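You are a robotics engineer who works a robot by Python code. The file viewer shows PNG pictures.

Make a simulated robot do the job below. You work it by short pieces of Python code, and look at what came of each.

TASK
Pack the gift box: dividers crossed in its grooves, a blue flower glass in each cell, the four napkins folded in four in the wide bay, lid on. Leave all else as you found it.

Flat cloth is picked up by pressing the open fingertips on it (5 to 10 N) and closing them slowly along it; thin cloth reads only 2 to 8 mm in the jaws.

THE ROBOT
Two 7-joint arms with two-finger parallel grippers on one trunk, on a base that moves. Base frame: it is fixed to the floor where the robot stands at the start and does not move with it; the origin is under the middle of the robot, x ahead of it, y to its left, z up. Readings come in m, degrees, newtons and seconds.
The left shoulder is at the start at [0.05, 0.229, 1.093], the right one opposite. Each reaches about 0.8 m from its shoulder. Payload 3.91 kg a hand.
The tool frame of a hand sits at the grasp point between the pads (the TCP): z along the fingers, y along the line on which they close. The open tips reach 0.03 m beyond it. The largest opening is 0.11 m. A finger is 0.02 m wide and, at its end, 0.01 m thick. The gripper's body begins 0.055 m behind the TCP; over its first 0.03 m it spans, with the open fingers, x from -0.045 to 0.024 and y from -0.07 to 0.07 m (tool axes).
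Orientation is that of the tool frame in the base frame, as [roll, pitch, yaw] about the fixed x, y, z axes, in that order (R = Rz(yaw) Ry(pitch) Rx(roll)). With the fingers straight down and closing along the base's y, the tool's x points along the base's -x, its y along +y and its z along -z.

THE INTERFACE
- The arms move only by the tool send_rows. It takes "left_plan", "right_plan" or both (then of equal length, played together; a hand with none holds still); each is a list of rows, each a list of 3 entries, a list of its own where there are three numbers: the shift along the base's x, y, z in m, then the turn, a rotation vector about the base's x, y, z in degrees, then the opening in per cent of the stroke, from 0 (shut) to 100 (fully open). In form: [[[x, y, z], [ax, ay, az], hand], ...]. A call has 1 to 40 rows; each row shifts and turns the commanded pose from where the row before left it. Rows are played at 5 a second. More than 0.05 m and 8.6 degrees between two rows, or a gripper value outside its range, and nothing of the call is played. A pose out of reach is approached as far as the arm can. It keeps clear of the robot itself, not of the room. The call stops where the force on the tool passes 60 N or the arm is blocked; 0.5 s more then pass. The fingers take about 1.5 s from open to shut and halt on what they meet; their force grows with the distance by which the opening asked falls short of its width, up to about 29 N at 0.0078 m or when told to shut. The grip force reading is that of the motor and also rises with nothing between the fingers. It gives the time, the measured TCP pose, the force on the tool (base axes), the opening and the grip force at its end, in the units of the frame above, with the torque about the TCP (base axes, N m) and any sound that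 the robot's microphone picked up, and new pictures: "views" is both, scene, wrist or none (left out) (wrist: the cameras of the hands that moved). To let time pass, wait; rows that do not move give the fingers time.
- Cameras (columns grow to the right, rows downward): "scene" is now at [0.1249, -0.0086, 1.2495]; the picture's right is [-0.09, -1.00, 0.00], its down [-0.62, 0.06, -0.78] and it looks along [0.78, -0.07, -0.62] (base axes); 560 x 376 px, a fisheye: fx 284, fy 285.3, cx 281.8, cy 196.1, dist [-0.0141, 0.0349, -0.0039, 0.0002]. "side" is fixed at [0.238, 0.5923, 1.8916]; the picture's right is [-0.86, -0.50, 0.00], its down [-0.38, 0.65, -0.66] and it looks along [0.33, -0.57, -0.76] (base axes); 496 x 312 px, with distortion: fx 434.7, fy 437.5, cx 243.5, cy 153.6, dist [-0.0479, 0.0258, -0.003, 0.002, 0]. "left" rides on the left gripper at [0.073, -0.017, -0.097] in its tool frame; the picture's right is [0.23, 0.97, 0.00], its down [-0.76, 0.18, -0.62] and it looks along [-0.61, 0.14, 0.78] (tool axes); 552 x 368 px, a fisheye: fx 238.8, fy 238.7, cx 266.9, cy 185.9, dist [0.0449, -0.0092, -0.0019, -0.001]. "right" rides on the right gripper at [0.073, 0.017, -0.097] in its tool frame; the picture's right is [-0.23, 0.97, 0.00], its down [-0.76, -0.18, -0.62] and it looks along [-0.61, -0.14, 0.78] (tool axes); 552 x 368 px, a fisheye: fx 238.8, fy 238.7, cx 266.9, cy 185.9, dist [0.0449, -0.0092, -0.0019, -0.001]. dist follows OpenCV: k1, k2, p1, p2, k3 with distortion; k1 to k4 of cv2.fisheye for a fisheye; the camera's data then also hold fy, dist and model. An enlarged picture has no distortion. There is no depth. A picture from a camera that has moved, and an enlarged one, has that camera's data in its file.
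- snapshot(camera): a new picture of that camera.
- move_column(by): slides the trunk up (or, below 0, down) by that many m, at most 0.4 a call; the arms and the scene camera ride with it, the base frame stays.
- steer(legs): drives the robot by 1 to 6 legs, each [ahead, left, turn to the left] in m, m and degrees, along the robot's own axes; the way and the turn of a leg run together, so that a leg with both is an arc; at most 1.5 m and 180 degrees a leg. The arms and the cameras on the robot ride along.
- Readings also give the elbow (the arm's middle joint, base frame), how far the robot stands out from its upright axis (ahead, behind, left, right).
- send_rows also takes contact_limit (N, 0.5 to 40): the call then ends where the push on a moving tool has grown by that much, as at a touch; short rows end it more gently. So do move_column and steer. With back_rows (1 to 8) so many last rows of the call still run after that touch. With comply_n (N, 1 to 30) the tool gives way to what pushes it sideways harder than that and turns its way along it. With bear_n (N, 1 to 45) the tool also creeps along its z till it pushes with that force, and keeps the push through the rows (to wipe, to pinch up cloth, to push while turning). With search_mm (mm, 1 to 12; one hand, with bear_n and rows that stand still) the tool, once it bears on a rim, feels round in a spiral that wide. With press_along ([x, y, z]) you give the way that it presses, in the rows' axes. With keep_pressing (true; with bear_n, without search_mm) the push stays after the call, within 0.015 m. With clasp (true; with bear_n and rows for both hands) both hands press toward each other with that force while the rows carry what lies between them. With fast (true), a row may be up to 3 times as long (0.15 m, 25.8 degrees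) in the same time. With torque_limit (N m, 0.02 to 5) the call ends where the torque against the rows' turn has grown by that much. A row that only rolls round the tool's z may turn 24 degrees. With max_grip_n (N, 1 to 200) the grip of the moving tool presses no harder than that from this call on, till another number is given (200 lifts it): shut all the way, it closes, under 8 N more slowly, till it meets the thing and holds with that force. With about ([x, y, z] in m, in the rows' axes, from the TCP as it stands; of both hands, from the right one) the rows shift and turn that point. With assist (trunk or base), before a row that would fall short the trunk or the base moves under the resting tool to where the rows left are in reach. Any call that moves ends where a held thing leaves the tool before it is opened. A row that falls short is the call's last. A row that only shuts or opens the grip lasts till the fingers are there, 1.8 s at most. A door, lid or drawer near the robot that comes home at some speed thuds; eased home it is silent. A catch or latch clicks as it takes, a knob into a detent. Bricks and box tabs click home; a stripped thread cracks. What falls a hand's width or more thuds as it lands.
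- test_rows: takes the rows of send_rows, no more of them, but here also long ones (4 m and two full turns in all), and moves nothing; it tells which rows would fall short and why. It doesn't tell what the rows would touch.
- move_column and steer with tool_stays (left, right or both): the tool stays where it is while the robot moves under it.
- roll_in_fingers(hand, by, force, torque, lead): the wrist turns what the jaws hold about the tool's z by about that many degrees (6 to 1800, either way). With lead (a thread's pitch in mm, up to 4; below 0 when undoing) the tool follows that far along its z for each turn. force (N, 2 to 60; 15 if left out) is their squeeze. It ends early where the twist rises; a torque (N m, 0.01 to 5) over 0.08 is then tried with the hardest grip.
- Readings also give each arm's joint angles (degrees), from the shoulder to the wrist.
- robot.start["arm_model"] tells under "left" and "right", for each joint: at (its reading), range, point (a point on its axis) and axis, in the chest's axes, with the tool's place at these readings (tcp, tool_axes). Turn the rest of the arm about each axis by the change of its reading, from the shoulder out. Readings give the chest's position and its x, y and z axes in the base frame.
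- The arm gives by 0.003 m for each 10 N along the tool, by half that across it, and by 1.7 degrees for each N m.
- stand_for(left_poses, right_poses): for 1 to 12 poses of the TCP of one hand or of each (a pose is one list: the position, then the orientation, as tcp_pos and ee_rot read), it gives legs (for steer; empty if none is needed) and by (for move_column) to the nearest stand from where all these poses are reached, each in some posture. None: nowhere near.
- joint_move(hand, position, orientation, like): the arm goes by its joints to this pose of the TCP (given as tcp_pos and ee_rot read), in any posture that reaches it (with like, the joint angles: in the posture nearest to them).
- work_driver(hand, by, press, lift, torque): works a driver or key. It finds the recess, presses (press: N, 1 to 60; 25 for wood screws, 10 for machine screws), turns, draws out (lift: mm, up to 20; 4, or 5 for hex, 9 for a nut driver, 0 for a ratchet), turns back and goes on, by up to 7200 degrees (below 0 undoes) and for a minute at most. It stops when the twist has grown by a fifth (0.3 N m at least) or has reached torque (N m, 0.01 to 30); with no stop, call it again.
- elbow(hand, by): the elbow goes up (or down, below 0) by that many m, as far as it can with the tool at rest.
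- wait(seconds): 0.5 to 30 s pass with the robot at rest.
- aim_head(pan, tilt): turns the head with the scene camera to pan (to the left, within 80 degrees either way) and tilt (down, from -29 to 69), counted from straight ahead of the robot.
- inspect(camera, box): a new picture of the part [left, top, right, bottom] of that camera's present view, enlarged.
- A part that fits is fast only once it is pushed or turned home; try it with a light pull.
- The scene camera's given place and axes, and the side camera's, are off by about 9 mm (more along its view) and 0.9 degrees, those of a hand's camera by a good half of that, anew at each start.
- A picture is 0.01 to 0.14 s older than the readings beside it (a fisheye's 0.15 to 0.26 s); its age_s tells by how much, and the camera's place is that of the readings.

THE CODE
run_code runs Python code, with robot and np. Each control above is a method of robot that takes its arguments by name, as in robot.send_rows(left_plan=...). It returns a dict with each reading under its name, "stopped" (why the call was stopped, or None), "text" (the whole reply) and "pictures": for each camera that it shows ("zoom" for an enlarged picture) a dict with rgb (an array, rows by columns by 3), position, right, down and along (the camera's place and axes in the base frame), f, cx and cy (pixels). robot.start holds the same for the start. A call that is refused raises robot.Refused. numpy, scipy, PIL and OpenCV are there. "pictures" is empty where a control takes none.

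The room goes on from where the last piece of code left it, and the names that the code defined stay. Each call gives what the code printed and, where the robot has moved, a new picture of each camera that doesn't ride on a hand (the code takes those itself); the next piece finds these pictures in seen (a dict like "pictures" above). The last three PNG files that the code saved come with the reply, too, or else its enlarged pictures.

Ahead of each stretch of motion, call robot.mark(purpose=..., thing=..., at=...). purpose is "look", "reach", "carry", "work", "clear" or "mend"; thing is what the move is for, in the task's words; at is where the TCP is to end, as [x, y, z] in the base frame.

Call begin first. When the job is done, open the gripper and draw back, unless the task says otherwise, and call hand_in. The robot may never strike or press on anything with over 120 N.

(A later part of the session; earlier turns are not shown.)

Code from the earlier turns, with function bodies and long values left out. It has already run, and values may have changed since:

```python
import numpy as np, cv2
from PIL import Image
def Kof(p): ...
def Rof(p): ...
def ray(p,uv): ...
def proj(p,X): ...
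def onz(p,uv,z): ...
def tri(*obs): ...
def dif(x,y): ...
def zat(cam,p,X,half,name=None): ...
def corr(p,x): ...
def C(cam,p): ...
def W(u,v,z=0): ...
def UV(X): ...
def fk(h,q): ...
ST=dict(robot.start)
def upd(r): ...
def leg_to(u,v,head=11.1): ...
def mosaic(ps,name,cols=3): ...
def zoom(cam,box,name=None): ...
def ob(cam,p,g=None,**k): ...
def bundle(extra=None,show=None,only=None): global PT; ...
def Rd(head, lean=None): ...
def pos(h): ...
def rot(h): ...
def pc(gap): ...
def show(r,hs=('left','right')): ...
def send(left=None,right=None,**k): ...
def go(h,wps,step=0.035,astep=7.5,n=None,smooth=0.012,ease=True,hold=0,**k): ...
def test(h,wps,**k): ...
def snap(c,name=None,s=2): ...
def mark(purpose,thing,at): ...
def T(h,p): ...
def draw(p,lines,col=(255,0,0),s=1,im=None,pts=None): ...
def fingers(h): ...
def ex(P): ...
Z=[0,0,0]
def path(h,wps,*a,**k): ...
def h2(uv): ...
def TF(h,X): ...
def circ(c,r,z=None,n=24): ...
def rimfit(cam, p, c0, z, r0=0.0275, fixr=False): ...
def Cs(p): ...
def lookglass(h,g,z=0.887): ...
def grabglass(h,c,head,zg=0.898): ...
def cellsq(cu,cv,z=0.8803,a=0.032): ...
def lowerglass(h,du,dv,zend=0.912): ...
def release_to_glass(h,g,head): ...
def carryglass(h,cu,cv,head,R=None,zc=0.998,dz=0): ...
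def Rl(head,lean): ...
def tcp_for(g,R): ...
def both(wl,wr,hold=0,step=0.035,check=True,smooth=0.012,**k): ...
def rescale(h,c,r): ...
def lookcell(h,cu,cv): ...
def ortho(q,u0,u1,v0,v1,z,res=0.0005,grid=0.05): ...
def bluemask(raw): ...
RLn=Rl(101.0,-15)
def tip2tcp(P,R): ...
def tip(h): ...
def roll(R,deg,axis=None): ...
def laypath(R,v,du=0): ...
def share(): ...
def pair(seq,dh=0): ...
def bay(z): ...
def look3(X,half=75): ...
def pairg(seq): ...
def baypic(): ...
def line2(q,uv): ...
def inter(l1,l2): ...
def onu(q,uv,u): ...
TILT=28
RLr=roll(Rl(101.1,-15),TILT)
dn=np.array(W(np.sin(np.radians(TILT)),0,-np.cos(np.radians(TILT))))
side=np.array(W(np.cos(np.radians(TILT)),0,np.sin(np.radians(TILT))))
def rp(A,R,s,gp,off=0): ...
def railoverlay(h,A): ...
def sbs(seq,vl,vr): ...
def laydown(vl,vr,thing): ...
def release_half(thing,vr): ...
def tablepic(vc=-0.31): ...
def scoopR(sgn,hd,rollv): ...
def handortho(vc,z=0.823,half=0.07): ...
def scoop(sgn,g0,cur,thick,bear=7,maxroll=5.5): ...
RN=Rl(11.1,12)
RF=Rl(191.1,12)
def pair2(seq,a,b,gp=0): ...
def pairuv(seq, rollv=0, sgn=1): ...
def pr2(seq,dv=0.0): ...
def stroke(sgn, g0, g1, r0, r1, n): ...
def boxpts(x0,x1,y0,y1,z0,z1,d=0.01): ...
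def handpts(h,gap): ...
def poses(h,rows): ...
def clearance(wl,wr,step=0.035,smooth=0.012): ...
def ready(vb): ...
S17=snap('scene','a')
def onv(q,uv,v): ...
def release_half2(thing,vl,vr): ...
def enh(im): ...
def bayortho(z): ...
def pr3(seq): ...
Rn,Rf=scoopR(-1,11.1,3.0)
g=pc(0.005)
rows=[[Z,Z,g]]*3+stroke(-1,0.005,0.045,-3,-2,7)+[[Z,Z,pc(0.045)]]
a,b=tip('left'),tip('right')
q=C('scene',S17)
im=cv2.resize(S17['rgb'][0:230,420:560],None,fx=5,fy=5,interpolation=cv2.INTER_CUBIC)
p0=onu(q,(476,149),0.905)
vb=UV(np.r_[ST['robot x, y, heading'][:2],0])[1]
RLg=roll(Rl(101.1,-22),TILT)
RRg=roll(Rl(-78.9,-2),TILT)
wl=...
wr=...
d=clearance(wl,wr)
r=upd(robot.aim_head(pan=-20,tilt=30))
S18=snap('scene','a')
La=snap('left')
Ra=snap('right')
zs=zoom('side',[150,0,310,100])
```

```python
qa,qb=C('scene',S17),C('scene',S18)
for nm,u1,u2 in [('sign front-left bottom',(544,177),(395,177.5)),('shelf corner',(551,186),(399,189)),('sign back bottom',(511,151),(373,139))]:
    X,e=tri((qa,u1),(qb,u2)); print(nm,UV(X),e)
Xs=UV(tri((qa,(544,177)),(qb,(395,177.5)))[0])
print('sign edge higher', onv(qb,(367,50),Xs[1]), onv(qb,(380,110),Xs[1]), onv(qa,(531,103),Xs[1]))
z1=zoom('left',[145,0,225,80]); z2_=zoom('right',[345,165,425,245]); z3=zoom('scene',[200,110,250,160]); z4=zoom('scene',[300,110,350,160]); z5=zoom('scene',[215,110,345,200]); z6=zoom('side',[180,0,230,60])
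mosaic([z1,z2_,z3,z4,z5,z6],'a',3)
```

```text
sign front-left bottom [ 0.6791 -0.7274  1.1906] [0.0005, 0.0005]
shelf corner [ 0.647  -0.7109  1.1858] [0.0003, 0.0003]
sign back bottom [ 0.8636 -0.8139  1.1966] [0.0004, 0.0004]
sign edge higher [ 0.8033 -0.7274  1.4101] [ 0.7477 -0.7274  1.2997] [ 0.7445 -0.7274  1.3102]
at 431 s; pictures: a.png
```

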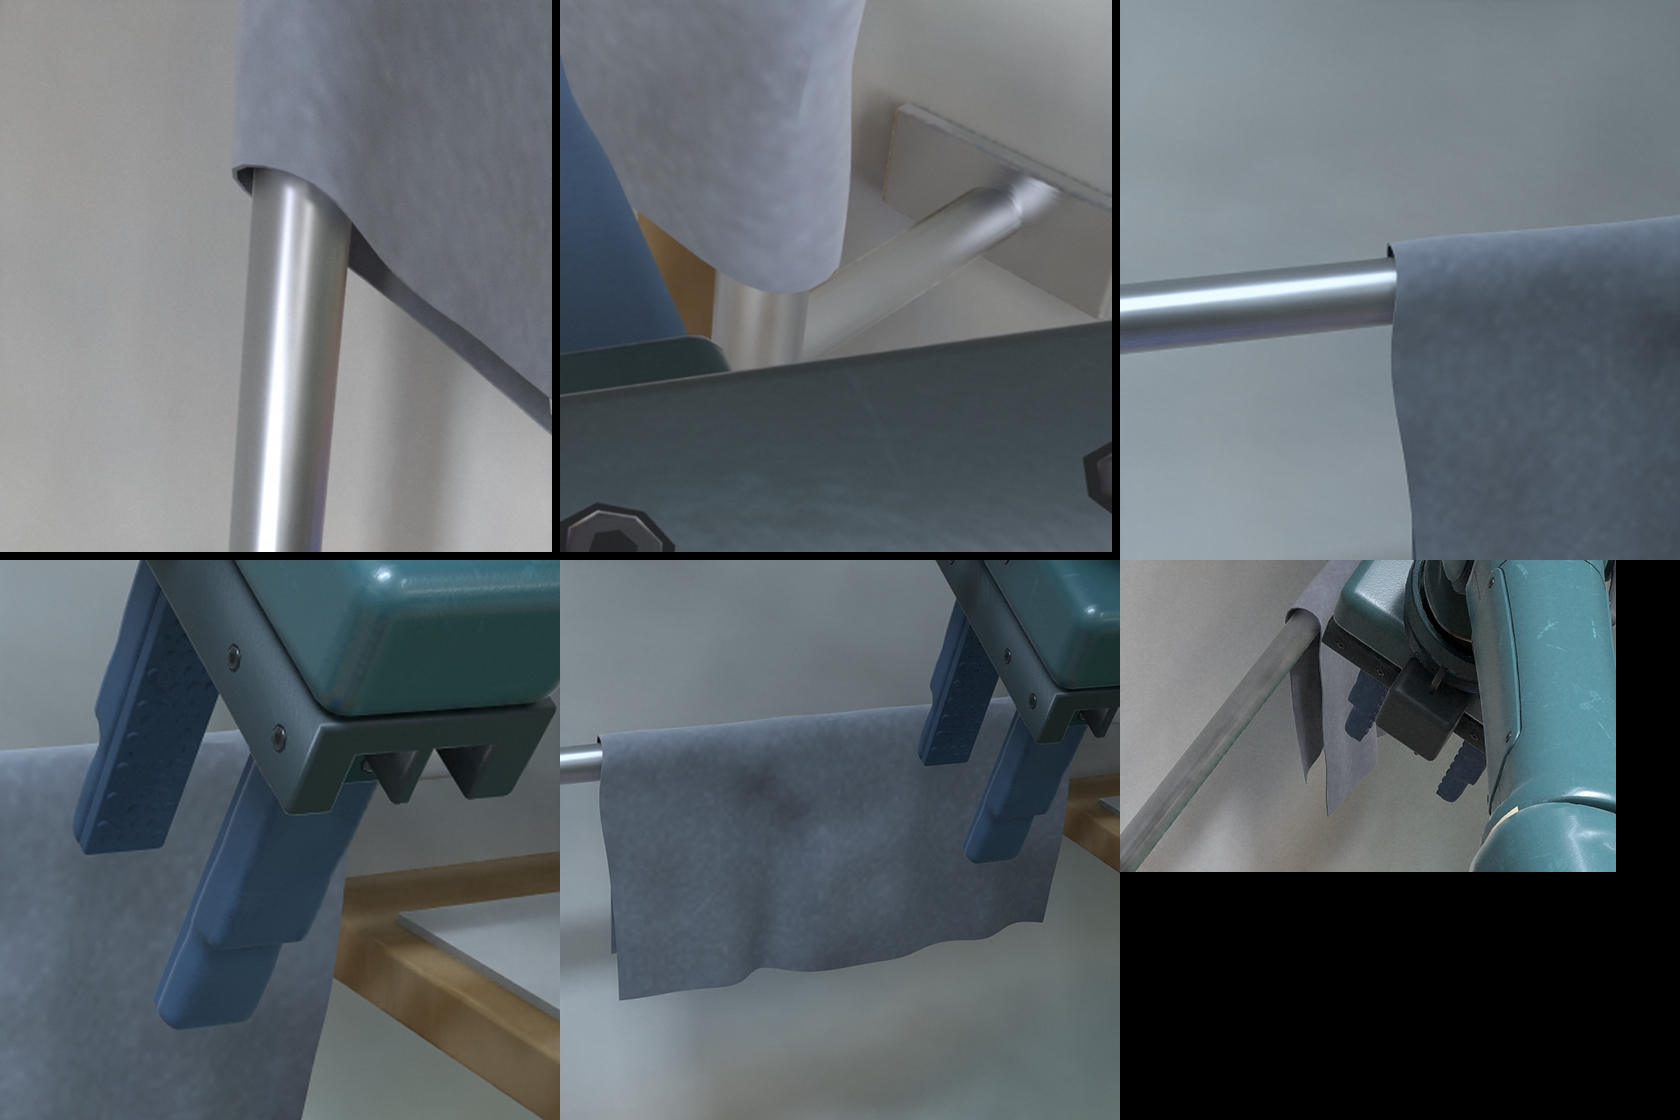

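```python
ls=line2(C('scene',z3),(200,298)); lL=line2(C('left',z1),(299,260)); lR=line2(C('right',z2_),(202,320))
pL,_=inter(lL,ls); pR,_=inter(lR,ls); print('axis by left',pL,'by right',pR)
for l in (lL,lR): o,d=l; print('at z1.2505',o+d*(1.2505-o[2])/d[2])
ur=0.833
print('scene left end',onu(C('scene',z3),(274,290),ur-0.01),'right edge',onu(C('scene',z4),(346,300),ur-0.01))
o,d=line2(C('left',z1),(300,178)); print('left cam end',o+d*((0.829-0.008)-o[0])/d[0]); o,d=line2(C('right',z2_),(205,292)); print('right cam end',o+d*((0.835-0.008)-o[0])/d[0])
print('front bottoms',onu(C('scene',z5),(60,440),ur-0.015),onu(C('scene',z5),(483,362),ur-0.015),'back',onu(C('scene',z5),(52,393),ur+0.012))
```

```text
axis by left [ 0.8259 -0.4329  1.2523] by right [ 0.842  -0.7072  1.2474]
at z1.2505 [ 0.8278 -0.4337  1.2505]
at z1.2505 [ 0.8381 -0.7021  1.2505]
scene left end [ 0.823  -0.4467  1.2533] right edge [ 0.823  -0.676   1.2255]
left cam end [ 0.821  -0.4418  1.2581]
right cam end [ 0.827  -0.6803  1.2595]
front bottoms [ 0.818  -0.4433  1.1405] [ 0.818  -0.6662  1.1455] back [ 0.845  -0.4455  1.1521]
at 431 s; pictures: none, as the robot has not moved
```

```python
RRg=roll(Rl(-78.9,-3),TILT)
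AL=W(0.829,-0.463,1.2505); AR=W(0.836,-0.653,1.2503)
wl=[rp(AL,RLg,-0.055,0.042,-0.03),rp(AL,RLg,-0.024,0.042)]; wr=[rp(AR,RRg,-0.055,0.042,-0.03),rp(AR,RRg,-0.024,0.042)]
d=clearance(wl,wr,0.02)
P=UV(wr[-1][0]+dn*0.029+RRg.apply(handpts('right',0.04))); print('right hand min v',P[:,1].min(),'max u',P[:,0].max())
test('left',wl+[rp(AL,RLg,0.006,0.036),(tip2tcp(W(0.805,-0.462,1.30),RLg),RLg),(tip2tcp(W(0.76,-0.45,1.335),RLg),RLg)])
assert min(d)>0.012
mark('reach','grey napkin',tip2tcp(AL,RLg))
both(wl,wr,step=0.02,hold=2)
print(UV(np.array(ST['right_elbow'])))
q1,i1=railoverlay('left',AL); q2,i2=railoverlay('right',AR); zn=zoom('scene',[200,0,460,220])
mosaic([i1,i2,zn],'a',3)
```

```text
rows 10 clearance [0.043 0.041 0.038 0.035 0.031 0.027 0.022 0.02  0.02  0.02 ]
right hand min v -0.706029170450919 max u 0.8704283140748578
every row is in reach
every row is in reach
t 433.2 stopped: None
left [ 0.8759 -0.2891  1.2964] [ 0.8039 -0.4523] [-150.3, -19.1, -89.5] F [0.3, 0.5, -0.1] T [-0.08, 0.04, -0.05] gap 0.0423 0.1 q [119.1, -2.7, -95.7, 49.9, -71.5, 69.5, -40.3]
right [ 0.9215 -0.4864  1.298 ] [ 0.8106 -0.6547] [152.1, -2.6, 102.7] F [-1.0, -0.2, -0.5] T [0.04, -0.16, 0.0] gap 0.0421 0.1 q [117.2, 43.7, -89.0, 70.0, -87.7, 88.9, -64.1]
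  > left_mean force: [0.76, 0.61, 0.0]
  > right_mean force: [-0.82, -0.3, -0.49]
  > left joints allow a turn about the tool's z of: [130.0, -220.0]
  > right joints allow a turn about the tool's z of: [230.0, -100.0]
  > stops so far: 1
[ 0.4768 -0.7791  1.335 ]
at 433 s; pictures: scene, side, a.png
```

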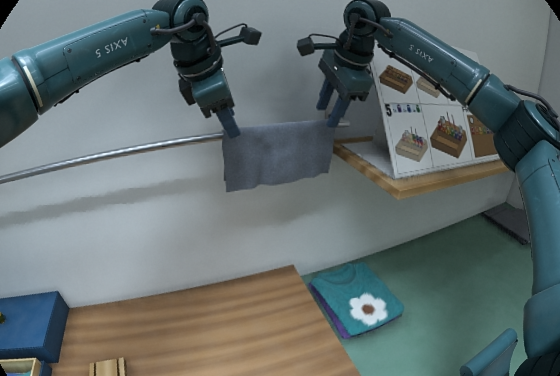

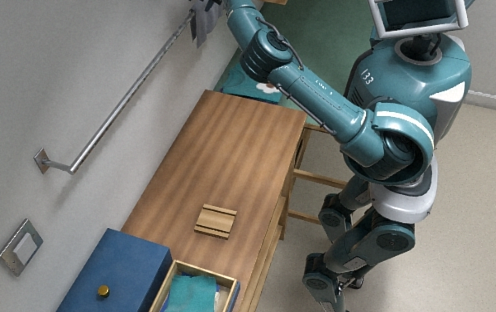

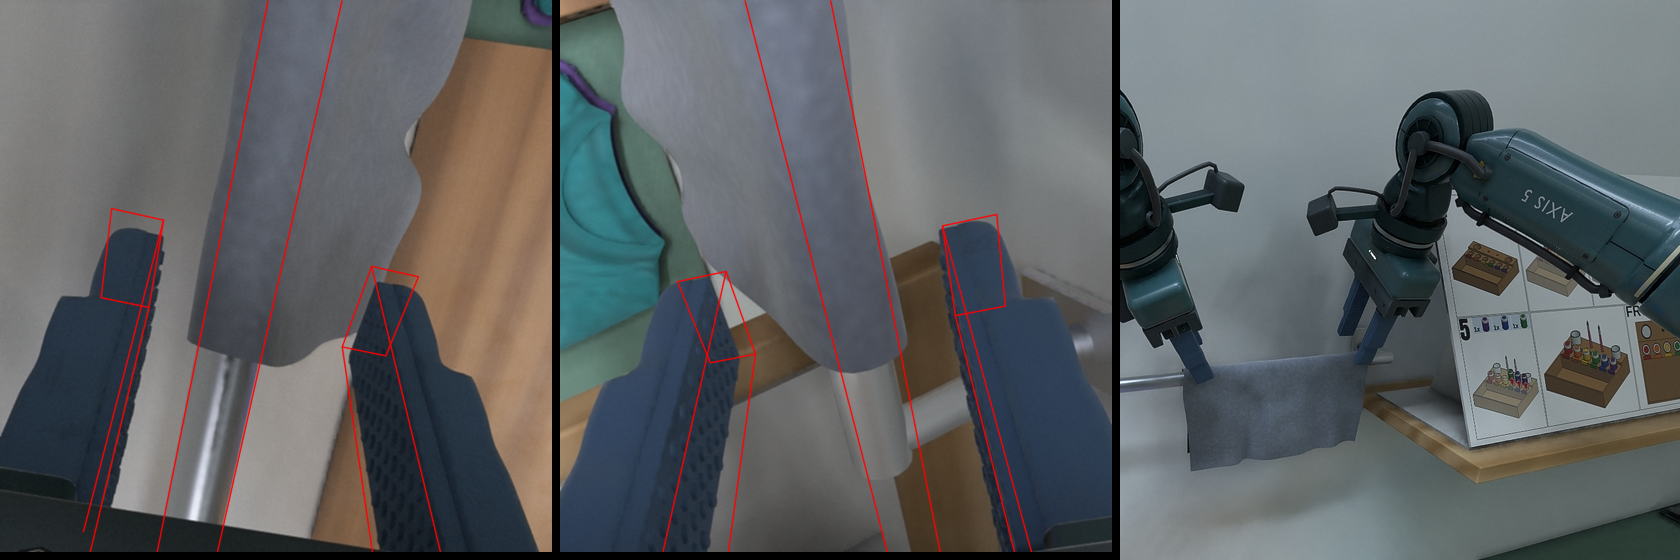

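```python
AL=AL+side*0.0003; AR=AR-side*0.0017
both([rp(AL,RLg,0.005,0.036)],[rp(AR,RRg,0.005,0.036)],step=0.01)
F0={h:np.array(ST[h+'_force']) for h in('left','right')}
r=send(left=[[Z,Z,0],[Z,Z,0]],right=[[Z,Z,0],[Z,Z,0]],max_grip_n=8)
ok=True
for h in F0: F=np.array(ST[h+'_force'])-F0[h]; print(h,'side',F@side,'along',F@dn); ok&=abs(F@side)<8
assert ok
mark('work','grey napkin',pos('left')-dn*0.02)
up=[float(x) for x in -dn*0.0014]
rows=[[up,Z,0]]*13+[[Z,Z,0]]*3
r=send(left=rows,right=rows,max_grip_n=10)
for h in F0: F=np.array(ST[h+'_force'])-F0[h]; print(h,'side',F@side,'along',F@dn)
q1,i1=railoverlay('left',AL); q2,i2=railoverlay('right',AR); zn=zoom('scene',[200,60,360,220])
mosaic([q1,q2,zn],'a',3)
```

```text
every row is in reach
t 434.4 stopped: None
left [ 0.8903 -0.2853  1.2712] [ 0.8187 -0.4514] [-149.9, -19.8, -89.6] F [0.3, 0.5, -0.2] T [-0.07, 0.04, -0.05] gap 0.0371 0.0 q [116.2, -2.4, -96.6, 49.8, -72.8, 66.4, -40.9]
right [ 0.933  -0.4831  1.2715] [ 0.8225 -0.6537] [152.1, -2.6, 102.2] F [-1.0, -0.5, -0.4] T [0.08, -0.16, 0.03] gap 0.0361 0.1 q [114.3, 43.7, -89.7, 70.6, -89.1, 85.8, -63.4]
  > left joints allow a turn about the tool's z of: [130.0, -220.0]
  > right joints allow a turn about the tool's z of: [230.0, -100.0]
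  > stops so far: 1
t 436.4 stopped: None
left [ 0.8912 -0.2846  1.2716] [ 0.8197 -0.4509] [-149.7, -19.9, -90.1] F [3.1, -0.5, 2.4] T [-0.12, -0.03, -0.06] gap 0.0186 6.9 q [116.1, -2.2, -96.4, 50.0, -72.8, 66.2, -41.5]
right [ 0.9342 -0.4832  1.2722] [ 0.8237 -0.654 ] [151.5, -2.6, 102.3] F [2.5, 1.1, 2.0] T [0.11, -0.27, 0.04] gap 0.0181 6.9 q [114.3, 43.9, -89.6, 70.8, -89.3, 85.4, -63.3]
  > left_mean force: [1.12, 0.21, 0.6]
  > right_mean force: [0.64, -0.12, 0.6]
  > left joints allow a turn about the tool's z of: [130.0, -220.0]
  > right joints allow a turn about the tool's z of: [230.0, -100.0]
  > stops so far: 1
left side 3.476643243900614 along -1.0961181284873864
right side 4.431215626219833 along -0.3620489794668828
t 439.9 stopped: None
left [ 0.8809 -0.2874  1.288 ] [ 0.8091 -0.4516] [-150.1, -19.5, -89.8] F [-2.1, -0.1, 1.5] T [-0.06, 0.12, -0.04] gap 0.0024 8.6 q [117.8, -2.5, -95.7, 49.6, -72.1, 68.4, -41.0]
right [ 0.9227 -0.4852  1.2882] [ 0.812  -0.6538] [152.0, -2.7, 102.4] F [-5.4, -1.2, 0.1] T [0.05, -0.04, -0.01] gap 0.0035 9.2 q [115.9, 44.0, -88.9, 70.9, -88.4, 87.8, -63.3]
  > left_mean force: [-2.2, -0.11, 1.37]
  > right_mean force: [-6.09, -0.86, 0.06]
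  > left joints allow a turn about the tool's z of: [130.0, -220.0]
  > right joints allow a turn about the tool's z of: [230.0, -100.0]
  > stops so far: 1
left side -1.38332241676288 along -2.6608946621929404
right side -3.6965469639217536 along -2.5317739106413204
at 440 s; pictures: scene, side, a.png
```

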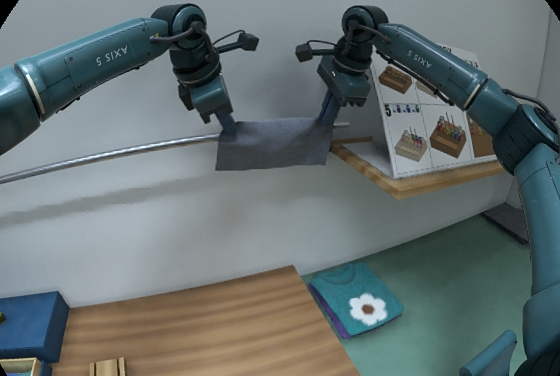

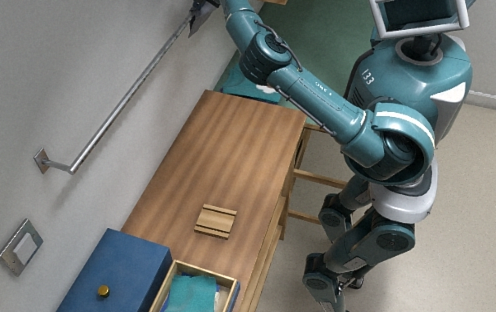

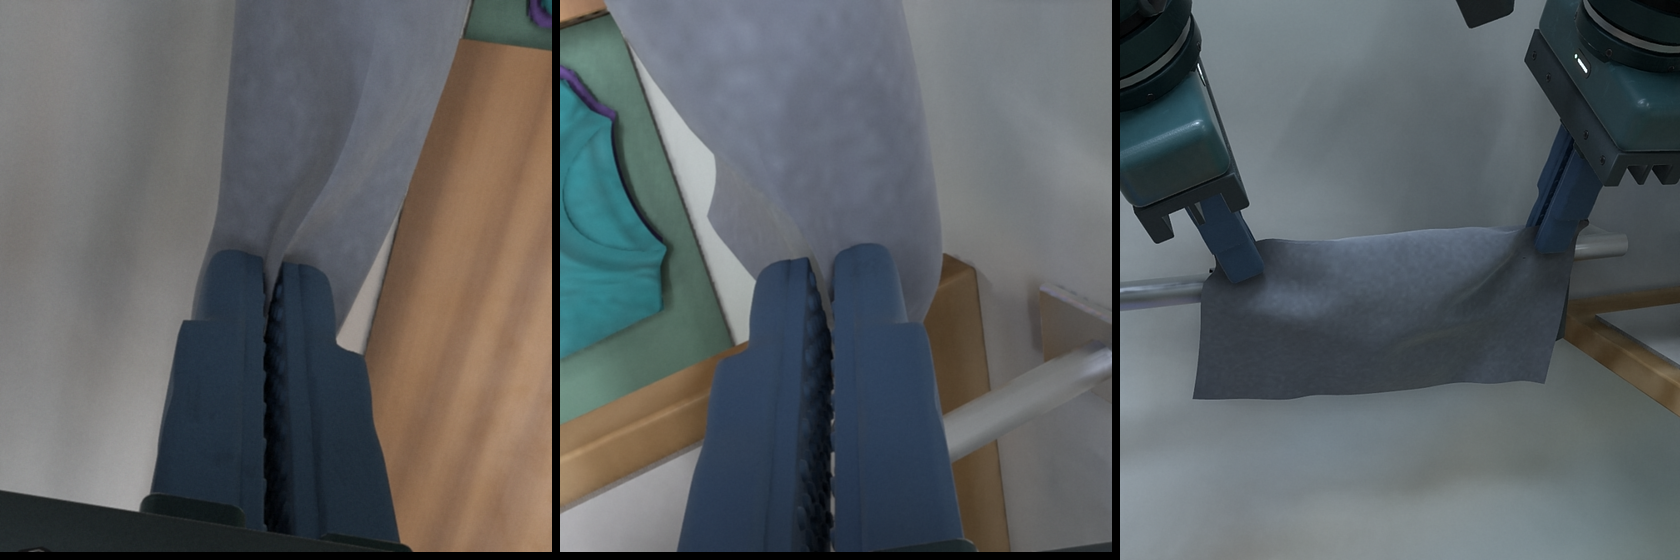

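```python
def sbs2(seq,vl,vr):
    RL0=Rl(101.1,-22); RR0=Rl(-78.9,-3)
    return ([(tip2tcp(W(u,vl+dv+sp/2,z),roll(RL0,a_)),roll(RL0,a_),0) for u,z,a_,dv,sp in seq],[(tip2tcp(W(u+0.002,vr+dv-sp/2,z),roll(RR0,a_)),roll(RR0,a_),0) for u,z,a_,dv,sp in seq])
r=send(left=[[Z,Z,0]],right=[[Z,Z,0]],max_grip_n=200)
mark('carry','grey napkin',tip2tcp(W(0.70,-0.268,0.98),RLn))
wl,wr=sbs2([(0.805,1.30,28,0.003,0.002),(0.76,1.335,28,0.015,0.002),(0.715,1.325,22,0.07,0.003),(0.70,1.27,15,0.15,0.003),(0.70,1.18,8,0.19,0.004),(0.70,1.02,0,0.193,0.006)],-0.463,-0.653)
both(wl,wr,step=0.022,hold=2)
r=upd(robot.aim_head(pan=0,tilt=54))
La=snap('left'); Ra=snap('right'); S=snap('scene'); zn=zat('scene',S,W(0.70,-0.365,0.98),90)
mosaic([La,Ra,zn],'a',3); print(tip('left'),tip('right'))
```

```text
t 441.4 stopped: None
left [ 0.8806 -0.2871  1.2881] [ 0.8089 -0.4513] [-150.0, -19.5, -89.8] F [-1.6, -0.4, 2.1] T [-0.08, 0.1, -0.05] gap 0.0022 28.9 q [117.8, -2.4, -95.7, 49.8, -72.1, 68.4, -40.9]
right [ 0.9222 -0.4859  1.2875] [ 0.8114 -0.6544] [152.6, -2.8, 102.4] F [-7.8, -1.0, -1.6] T [0.1, 0.11, 0.03] gap 0.0027 28.9 q [115.9, 43.8, -88.9, 70.5, -88.0, 88.3, -63.6]
  > left_mean force: [-1.92, -0.15, 1.59]
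  > right_mean force: [-7.04, -0.84, -1.15]
  > left joints allow a turn about the tool's z of: [130.0, -220.0]
  > right joints allow a turn about the tool's z of: [230.0, -100.0]
  > stops so far: 1
every row is in reach
t 447.8 stopped: None
left [ 0.7384 -0.116   1.0463] [ 0.7023 -0.256 ] [-179.9, -21.9, -79.0] F [0.2, 0.7, -0.3] T [-0.14, 0.01, -0.03] gap 0.0022 29.2 q [100.4, 37.8, -104.6, 96.0, -69.5, 63.0, -37.2]
right [ 0.7814 -0.3204  1.0489] [ 0.7051 -0.4648] [179.1, -2.7, 101.0] F [0.7, 0.4, -1.2] T [-0.01, 0.06, 0.03] gap 0.0022 29.4 q [98.7, 31.4, -99.4, 93.1, -82.3, 82.0, -29.5]
  > left_mean force: [0.41, 0.83, -0.37]
  > right_mean force: [0.75, 0.29, -1.13]
  > left joints allow a turn about the tool's z of: [130.0, -230.0]
  > right joints allow a turn about the tool's z of: [200.0, -140.0]
  > stops so far: 1
[ 0.7024 -0.2671  1.0187] [ 0.7058 -0.4635  1.0193]
at 449 s; pictures: scene, side, a.png
```

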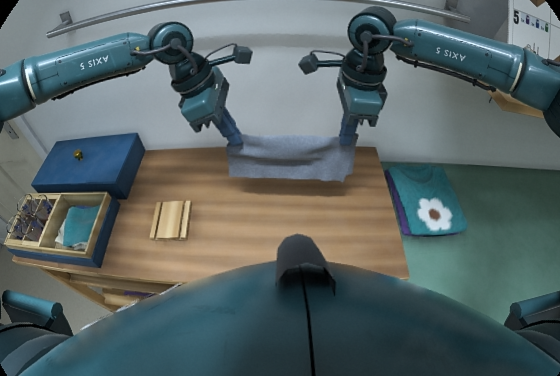

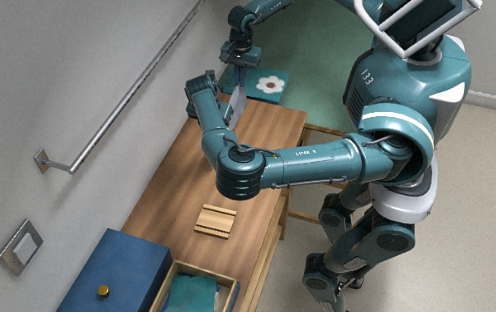

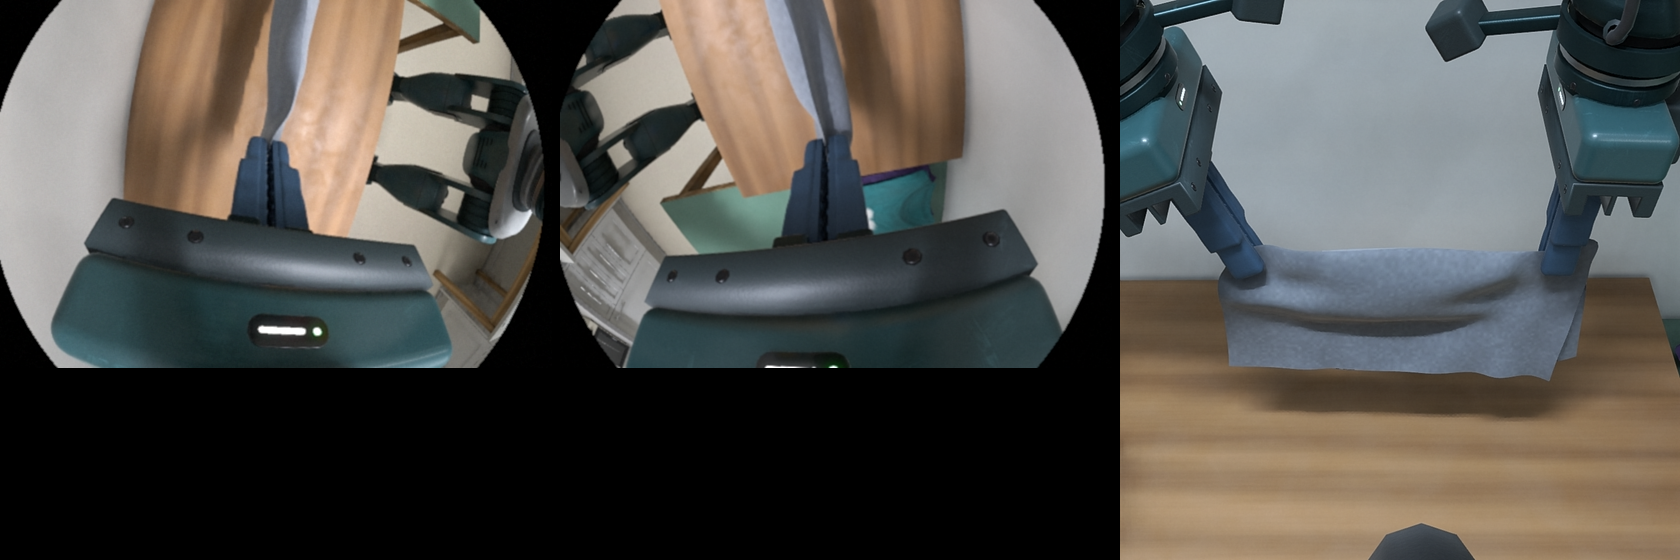

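```python
mark('carry','grey napkin',tip2tcp(W(0.575,-0.266,0.833),roll(RLn,22)))
r=upd(robot.move_column(by=-0.075)); print(tip('left'),tip('right'),ST['chest position'])
wl,wr=sbs2([(0.695,0.922,2,0.193,0.010),(0.642,0.880,11,0.193,0.010),(0.596,0.845,20,0.193,0.010),(0.575,0.833,22,0.193,0.010)],-0.463,-0.653)
both(wl,wr,step=0.016,hold=2)
La=snap('left'); Ra=snap('right'); S=snap('scene'); zn=zat('scene',S,W(0.62,-0.365,0.83),85)
mosaic([La,Ra,zn],'a',3); print(tip('left'),tip('right'))
```

```text
[ 0.7021 -0.2672  0.9443] [ 0.7057 -0.4631  0.9459] [0.2804, -0.3004, 1.1481]
every row is in reach
t 453.9 stopped: None
left [ 0.6032 -0.1404  0.8584] [ 0.5649 -0.2539] [-156.5, -20.8, -87.5] F [1.1, 0.2, 1.9] T [-0.11, 0.03, -0.08] gap 0.0022 29.2 q [86.7, 48.4, -118.2, 134.8, -141.7, 50.3, 11.2]
right [ 0.6448 -0.3486  0.8602] [ 0.5656 -0.4662] [158.1, -2.9, 102.5] F [-0.5, -0.1, -0.4] T [0.11, -0.12, 0.05] gap 0.0022 29.0 q [86.7, 39.3, -114.1, 133.9, -133.6, 74.3, 13.5]
  > left_mean force: [0.98, 0.16, 1.58]
  > right_mean force: [-0.6, -0.05, -0.28]
  > left joints allow a turn about the tool's z of: [210.0, -240.0]
  > right joints allow a turn about the tool's z of: [210.0, -210.0]
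  > stops so far: 1
[ 0.5753 -0.2654  0.8327] [ 0.5768 -0.4645  0.8324]
at 454 s; pictures: scene, side, a.png
```

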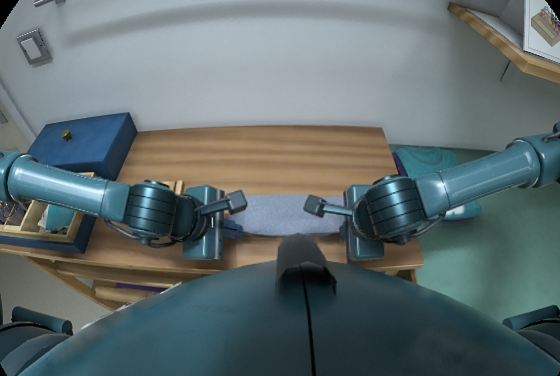

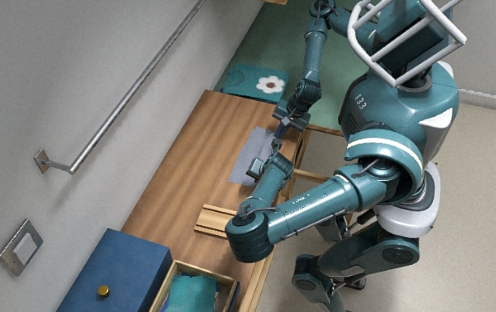

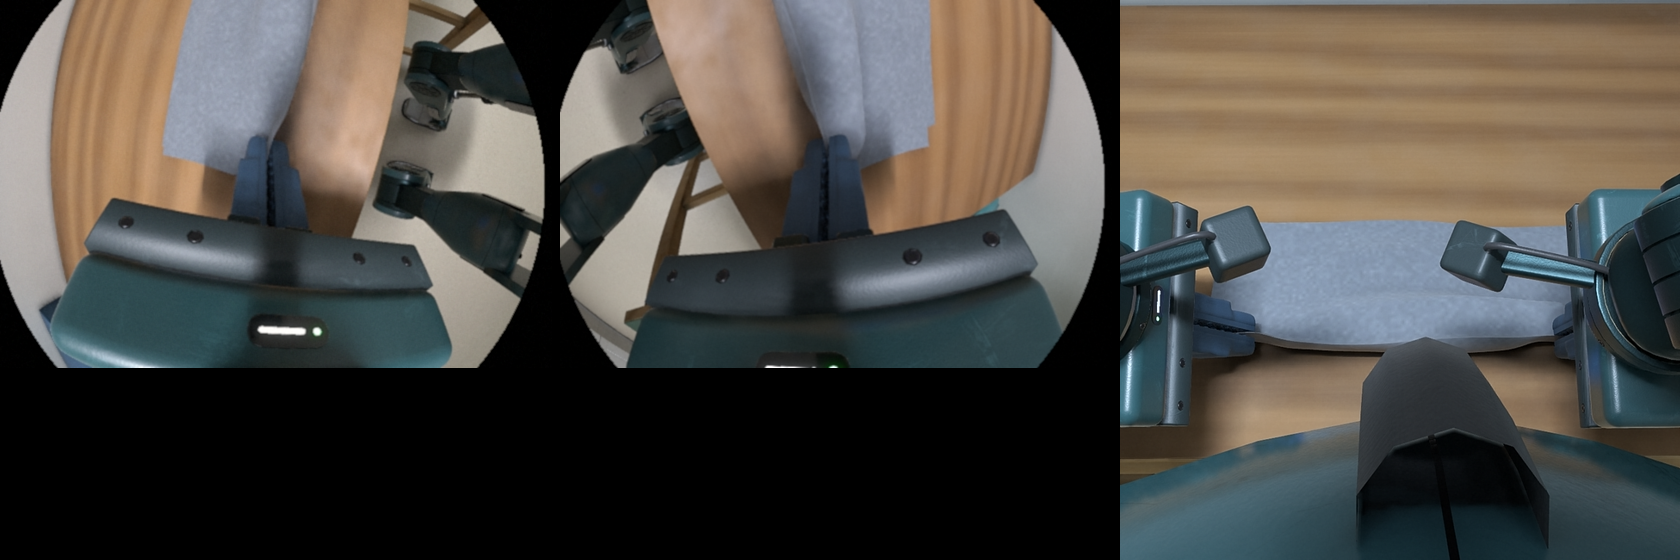

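```python
pl,pr=pos('left'),pos('right')
mark('clear','grey napkin',pl+W(0,0.04,0.08))
both([(pl+W(-0.012,0,0.005),None,pc(0.028)),(pl+W(-0.022,0,0.006),None,pc(0.028))],[(pr+W(-0.012,0,0.004),None,pc(0.028)),(pr+W(-0.022,0,0.005),None,pc(0.028))],step=0.006,hold=0,smooth=0.002)
tl,tr=tip('left'),tip('right'); print(tl,tr)
RL0=Rl(101.1,-22); RR0=Rl(-78.9,-3)
R1=roll(RL0,14); R2=roll(RR0,14); R3=roll(RLn,4); R4=roll(RR0,4)
wl=[(tip2tcp(W(tl[0],tl[1]+0.022,0.849),R1),R1),(tip2tcp(W(tl[0]+0.008,tl[1]+0.03,0.882),R3),R3),(tip2tcp(W(0.575,-0.235,0.92),RN),RN,pc(0.038))]
wr=[(tip2tcp(W(tr[0],tr[1]-0.026,0.848),R2),R2),(tip2tcp(W(tr[0]+0.02,tr[1]-0.040,0.88),R4),R4),(tip2tcp(W(0.66,-0.50,0.89),RF),RF,pc(0.038))]
d=clearance(wl,wr,0.025); assert min(d)>0.015
both(wl,wr,step=0.025,hold=2); print(tip('left'),tip('right')); zn=tablepic(-0.365)
```

```text
every row is in reach
t 455.3 stopped: None
left [ 0.5807 -0.144   0.8641] [ 0.5421 -0.2531] [-156.6, -20.2, -87.4] F [0.3, 0.6, -0.1] T [-0.09, 0.04, -0.05] gap 0.0281 0.0 q [85.7, 49.2, -117.9, 139.4, -144.1, 54.5, 13.7]
right [ 0.6233 -0.3537  0.8647] [ 0.5435 -0.4671] [158.1, -3.0, 102.5] F [-0.6, -0.2, -0.6] T [0.05, -0.13, 0.02] gap 0.0281 0.0 q [87.0, 39.3, -115.1, 138.2, -134.9, 76.7, 17.1]
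  > left joints allow a turn about the tool's z of: [220.0, -240.0]
  > right joints allow a turn about the tool's z of: [210.0, -220.0]
  > stops so far: 1
[ 0.5525 -0.2643  0.8383] [ 0.5547 -0.4654  0.8369]
rows 19 clearance [0.052 0.072 0.078 0.079 0.075 0.07  0.083 0.11  0.112 0.117 0.133 0.134
 0.136 0.143 0.146 0.145 0.14  0.134 0.131]
every row is in reach
t 459.6 stopped: None
left [ 0.6045 -0.1215  0.9495] [ 0.5698 -0.2356] [180.0, 11.6, -168.7] F [0.5, 0.5, 0.1] T [-0.08, 0.07, -0.02] gap 0.0371 0.0 q [113.8, 35.0, -117.9, 131.5, -96.4, 68.0, -84.3]
right [ 0.7505 -0.3624  0.9186] [ 0.6667 -0.5001] [-179.8, 12.2, 11.2] F [1.5, 0.4, -1.2] T [-0.05, 0.21, 0.02] gap 0.037 0.2 q [95.6, 33.8, -106.3, 92.7, -75.4, 83.3, 55.5]
  > left_mean force: [0.4, 0.38, -0.1]
  > right_mean force: [1.69, 0.36, -1.23]
  > left joints allow a turn about the tool's z of: [80.0, -260.0]
  > right joints allow a turn about the tool's z of: [120.0, -230.0]
  > stops so far: 1
[ 0.5758 -0.2356  0.9201] [ 0.6604 -0.5     0.8893]
at 460 s; pictures: scene, side, a.png, b.png
```

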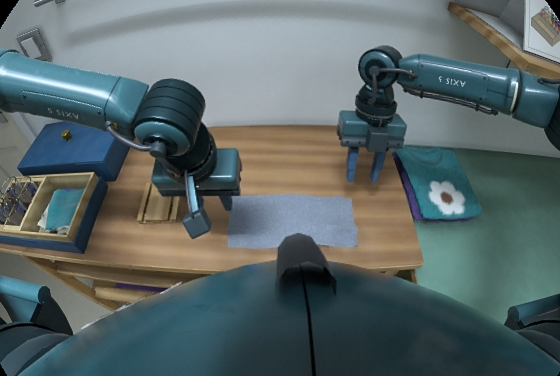

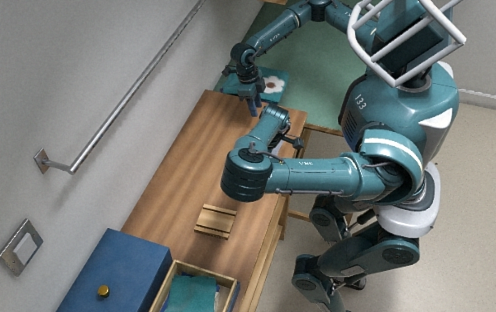

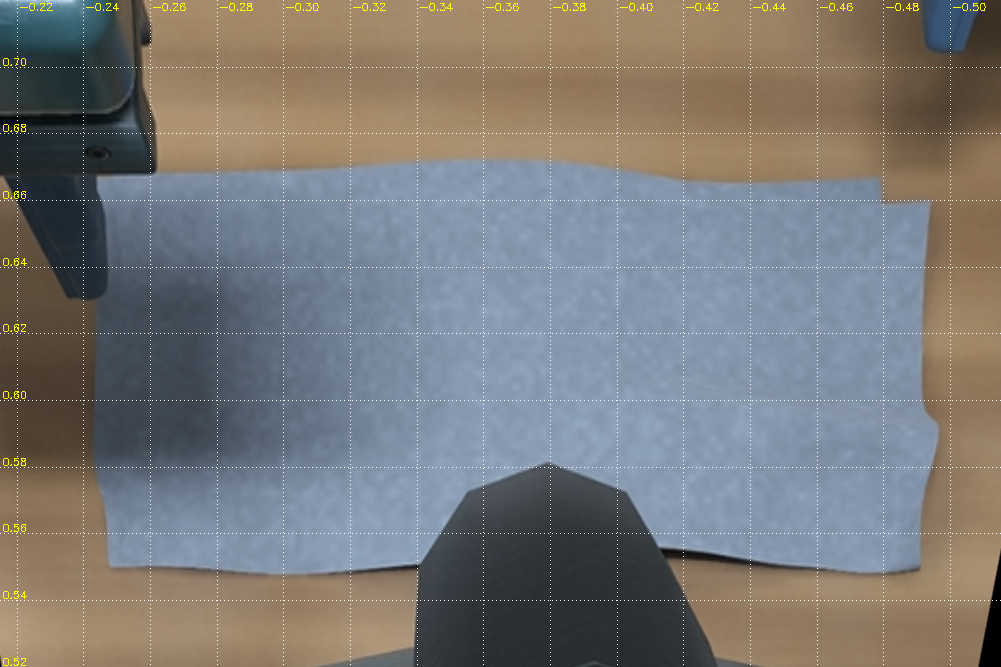

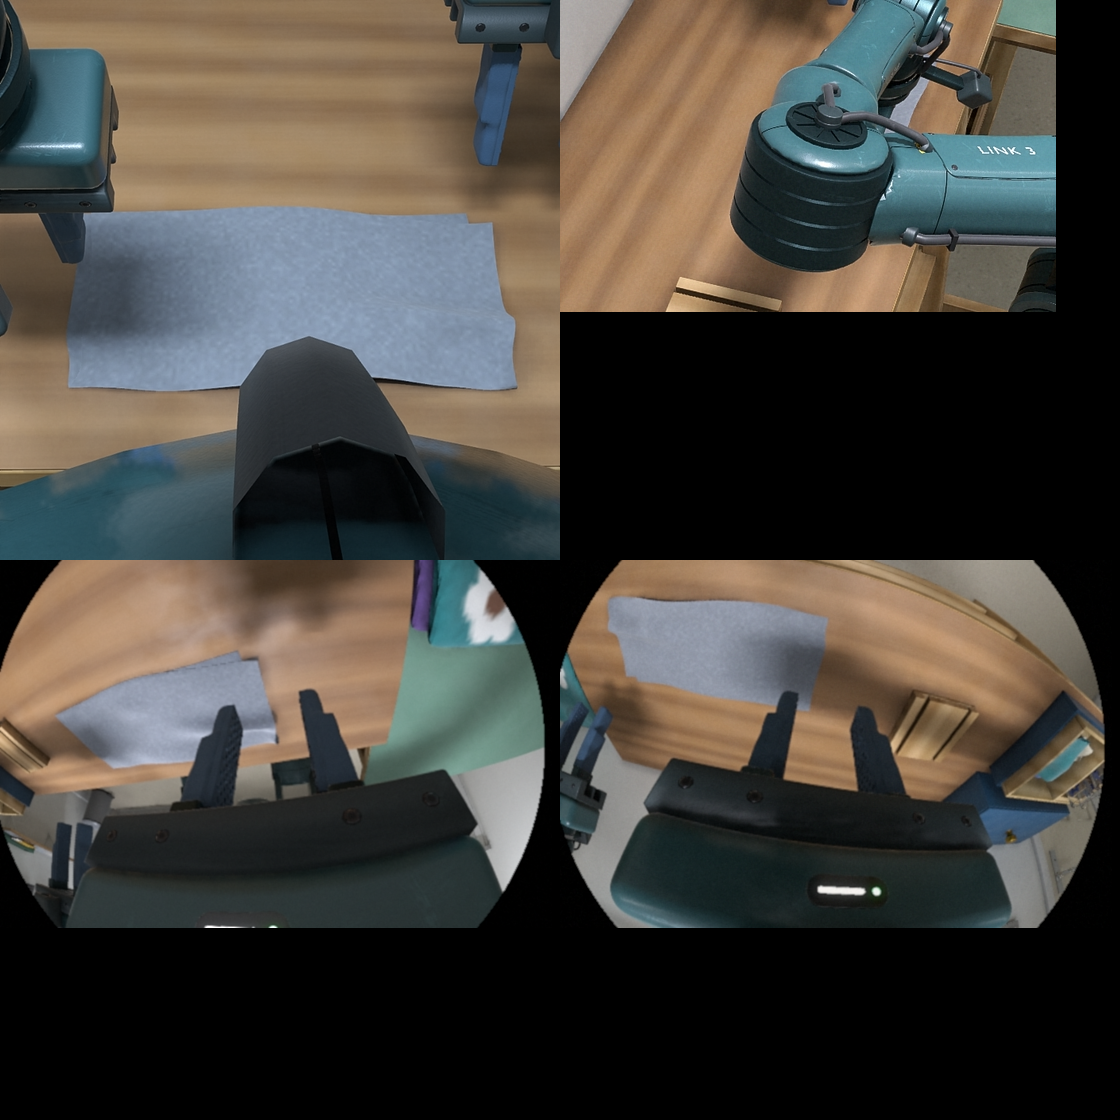

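```python
La=snap('left'); S=snap('scene'); Ra=snap('right')
q4=zat('left',La,W(0.61,-0.255,0.823),58); q5=zat('scene',S,W(0.61,-0.26,0.823),30); q6=zat('right',Ra,W(0.63,-0.26,0.823),36)
i1,raw1,_,_=ortho(C('left',q4),0.54,0.68,-0.29,-0.22,0.8225,res=0.00025,grid=0.01)
i2,raw2,_,_=ortho(C('scene',q5),0.54,0.68,-0.29,-0.22,0.8225,res=0.00025,grid=0.01)
Image.fromarray(np.hstack([i1,enh(raw1),i2,enh(raw2)])).resize((1680,840)).save('a.png')
mosaic([q4,q6],'b',2)
```

```text
at 460 s; pictures: a.png, b.png
```

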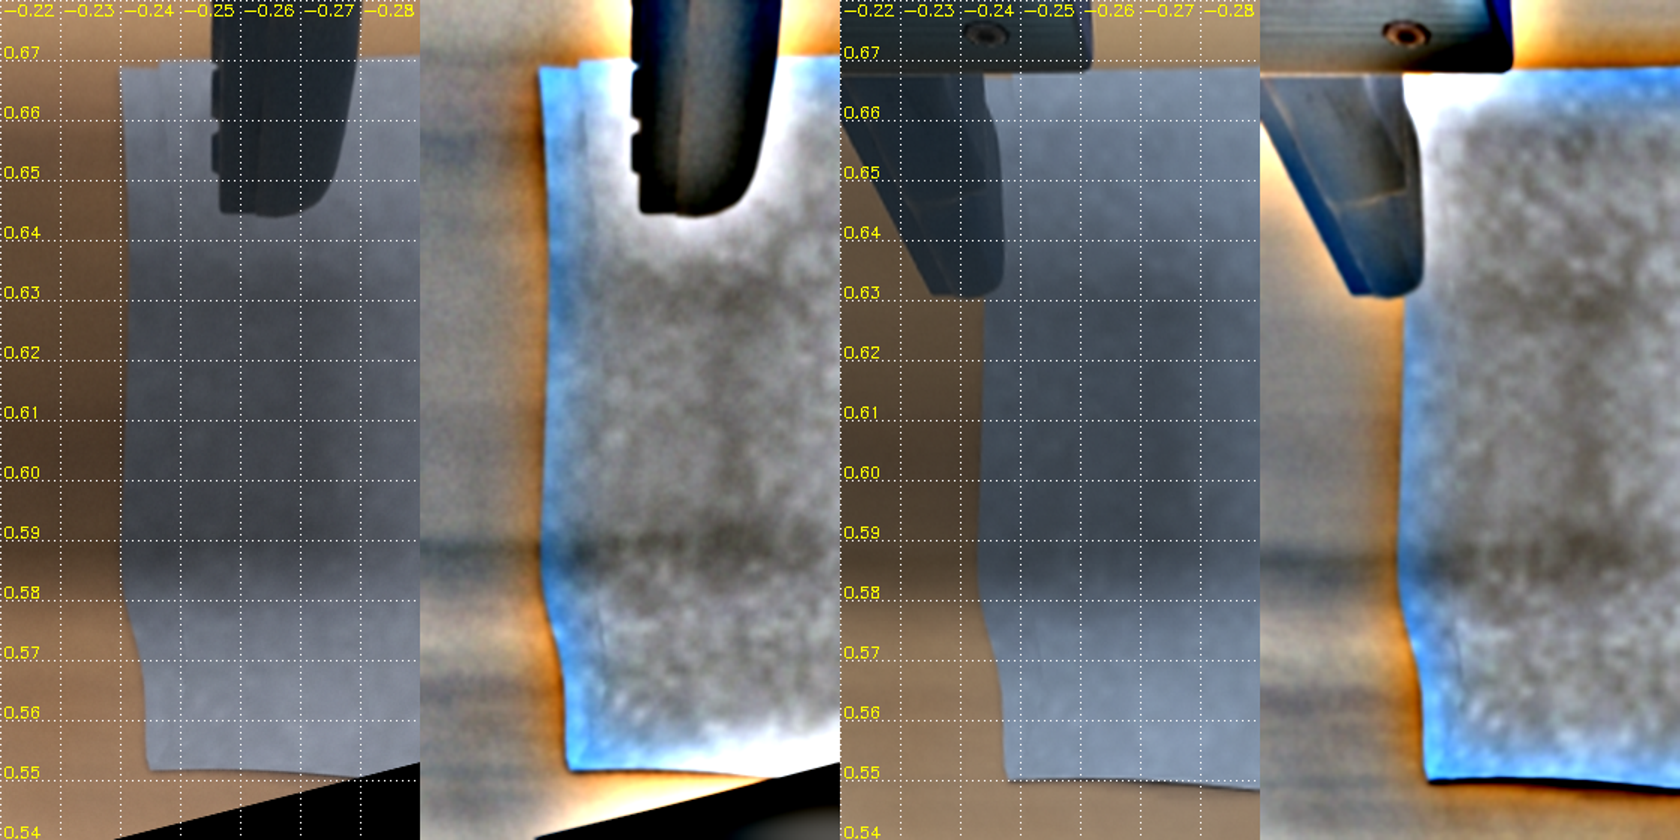

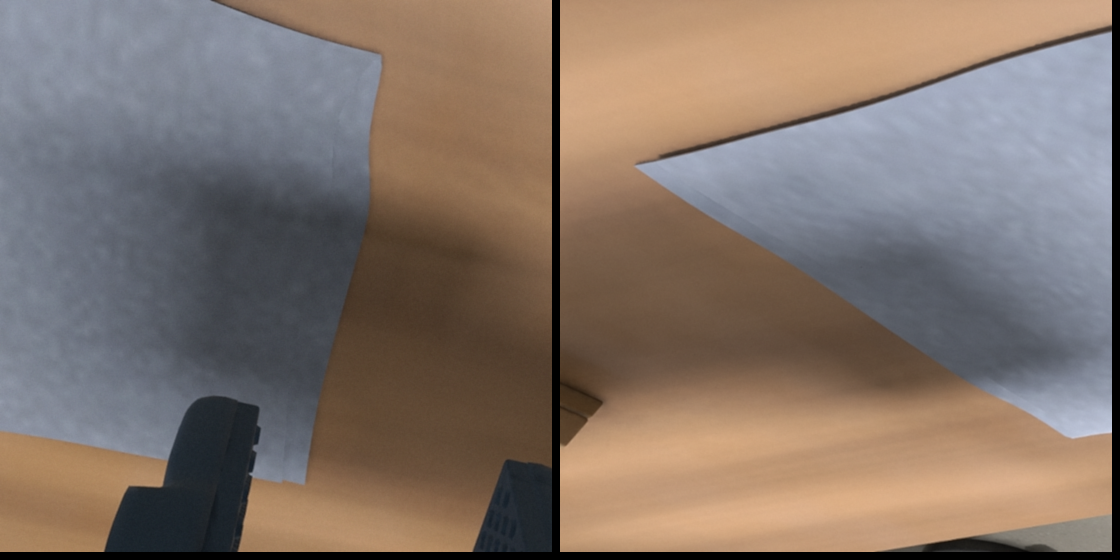

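```python
Rn,Rf=scoopR(-1,11.1,2.3); g=pc(0.040)
mark('reach','grey napkin',tip2tcp(W(0.570,-0.254,0.825),Rn))
wl=[(tip2tcp(W(0.570,-0.252,0.87),Rn),Rn,g),(tip2tcp(W(0.570,-0.255,0.8245),Rn),Rn,g)]
wr=[(tip2tcp(W(0.660,-0.36,0.885),Rf),Rf,g),(tip2tcp(W(0.644,-0.262,0.865),Rf),Rf,g),(tip2tcp(W(0.639,-0.253,0.84),Rf),Rf,g),(tip2tcp(W(0.639,-0.253,0.8275),Rf),Rf,g)]
wl[-1]=(tip2tcp(W(0.570,-0.255,0.8262),Rn),Rn,g)
d=clearance(wl,wr,0.025,0.006); assert min(d)>0.008
both(wl,wr,step=0.025,hold=1,smooth=0.006)
T0={h:(np.array(ST[h+'_force']),np.array(ST[h+'_ft_torque'])) for h in('left','right')}
qs=handortho(-0.26)
send(left=[[Z,Z,g]]*4,right=[[Z,Z,g]]*4,bear_n=6); share()
```

```text
rows 14 clearance [0.116 0.098 0.079 0.059 0.042 0.036 0.037 0.035 0.032 0.03  0.028 0.024
 0.019 0.016]
every row is in reach
t 462.8 stopped: None
left [ 0.6019 -0.1408  0.855 ] [ 0.5635 -0.254 ] [-178.0, 11.9, -168.6] F [0.5, 0.5, -0.1] T [-0.08, 0.08, -0.01] gap 0.0401 0.0 q [100.2, 28.7, -124.7, 127.4, -115.2, 61.7, -74.0]
right [ 0.6811 -0.122   0.8568] [ 0.6449 -0.2508] [177.4, 12.1, 10.6] F [1.3, 0.6, -0.9] T [-0.1, 0.18, 0.01] gap 0.04 0.1 q [85.3, -9.8, -105.8, 60.4, -76.1, 81.4, 68.1]
  > left joints allow a turn about the tool's z of: [110.0, -290.0]
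  > right joints allow a turn about the tool's z of: [120.0, -240.0]
  > stops so far: 1
t 463.8 stopped: None
left [ 0.6021 -0.141   0.8527] [ 0.5637 -0.2543] [-178.1, 11.9, -168.6] F [-2.0, 1.8, 8.1] T [-0.03, 0.15, 0.01] gap 0.0401 0.3 q [99.8, 28.5, -124.9, 126.9, -115.5, 61.6, -74.1]
right [ 0.6808 -0.1225  0.8534] [ 0.6445 -0.2513] [177.7, 11.6, 10.4] F [3.0, -1.2, 8.1] T [-0.01, 0.16, 0.01] gap 0.0398 0.0 q [84.9, -9.6, -106.0, 60.7, -76.6, 80.5, 68.5]
  > left_mean force: [-0.73, 1.12, 3.61]
  > right_mean force: [2.48, -0.27, 2.77]
  > left joints allow a turn about the tool's z of: [110.0, -290.0]
  > right joints allow a turn about the tool's z of: [120.0, -240.0]
  > stops so far: 1
left [-2.5  1.3  8.2] load offset along v 0.0023 [ 0.5699 -0.2552  0.8234]
right [ 1.7 -1.8  9. ] load offset along v 0.0173 [ 0.6384 -0.2524  0.824 ]
at 464 s; pictures: scene, side, a.png
```

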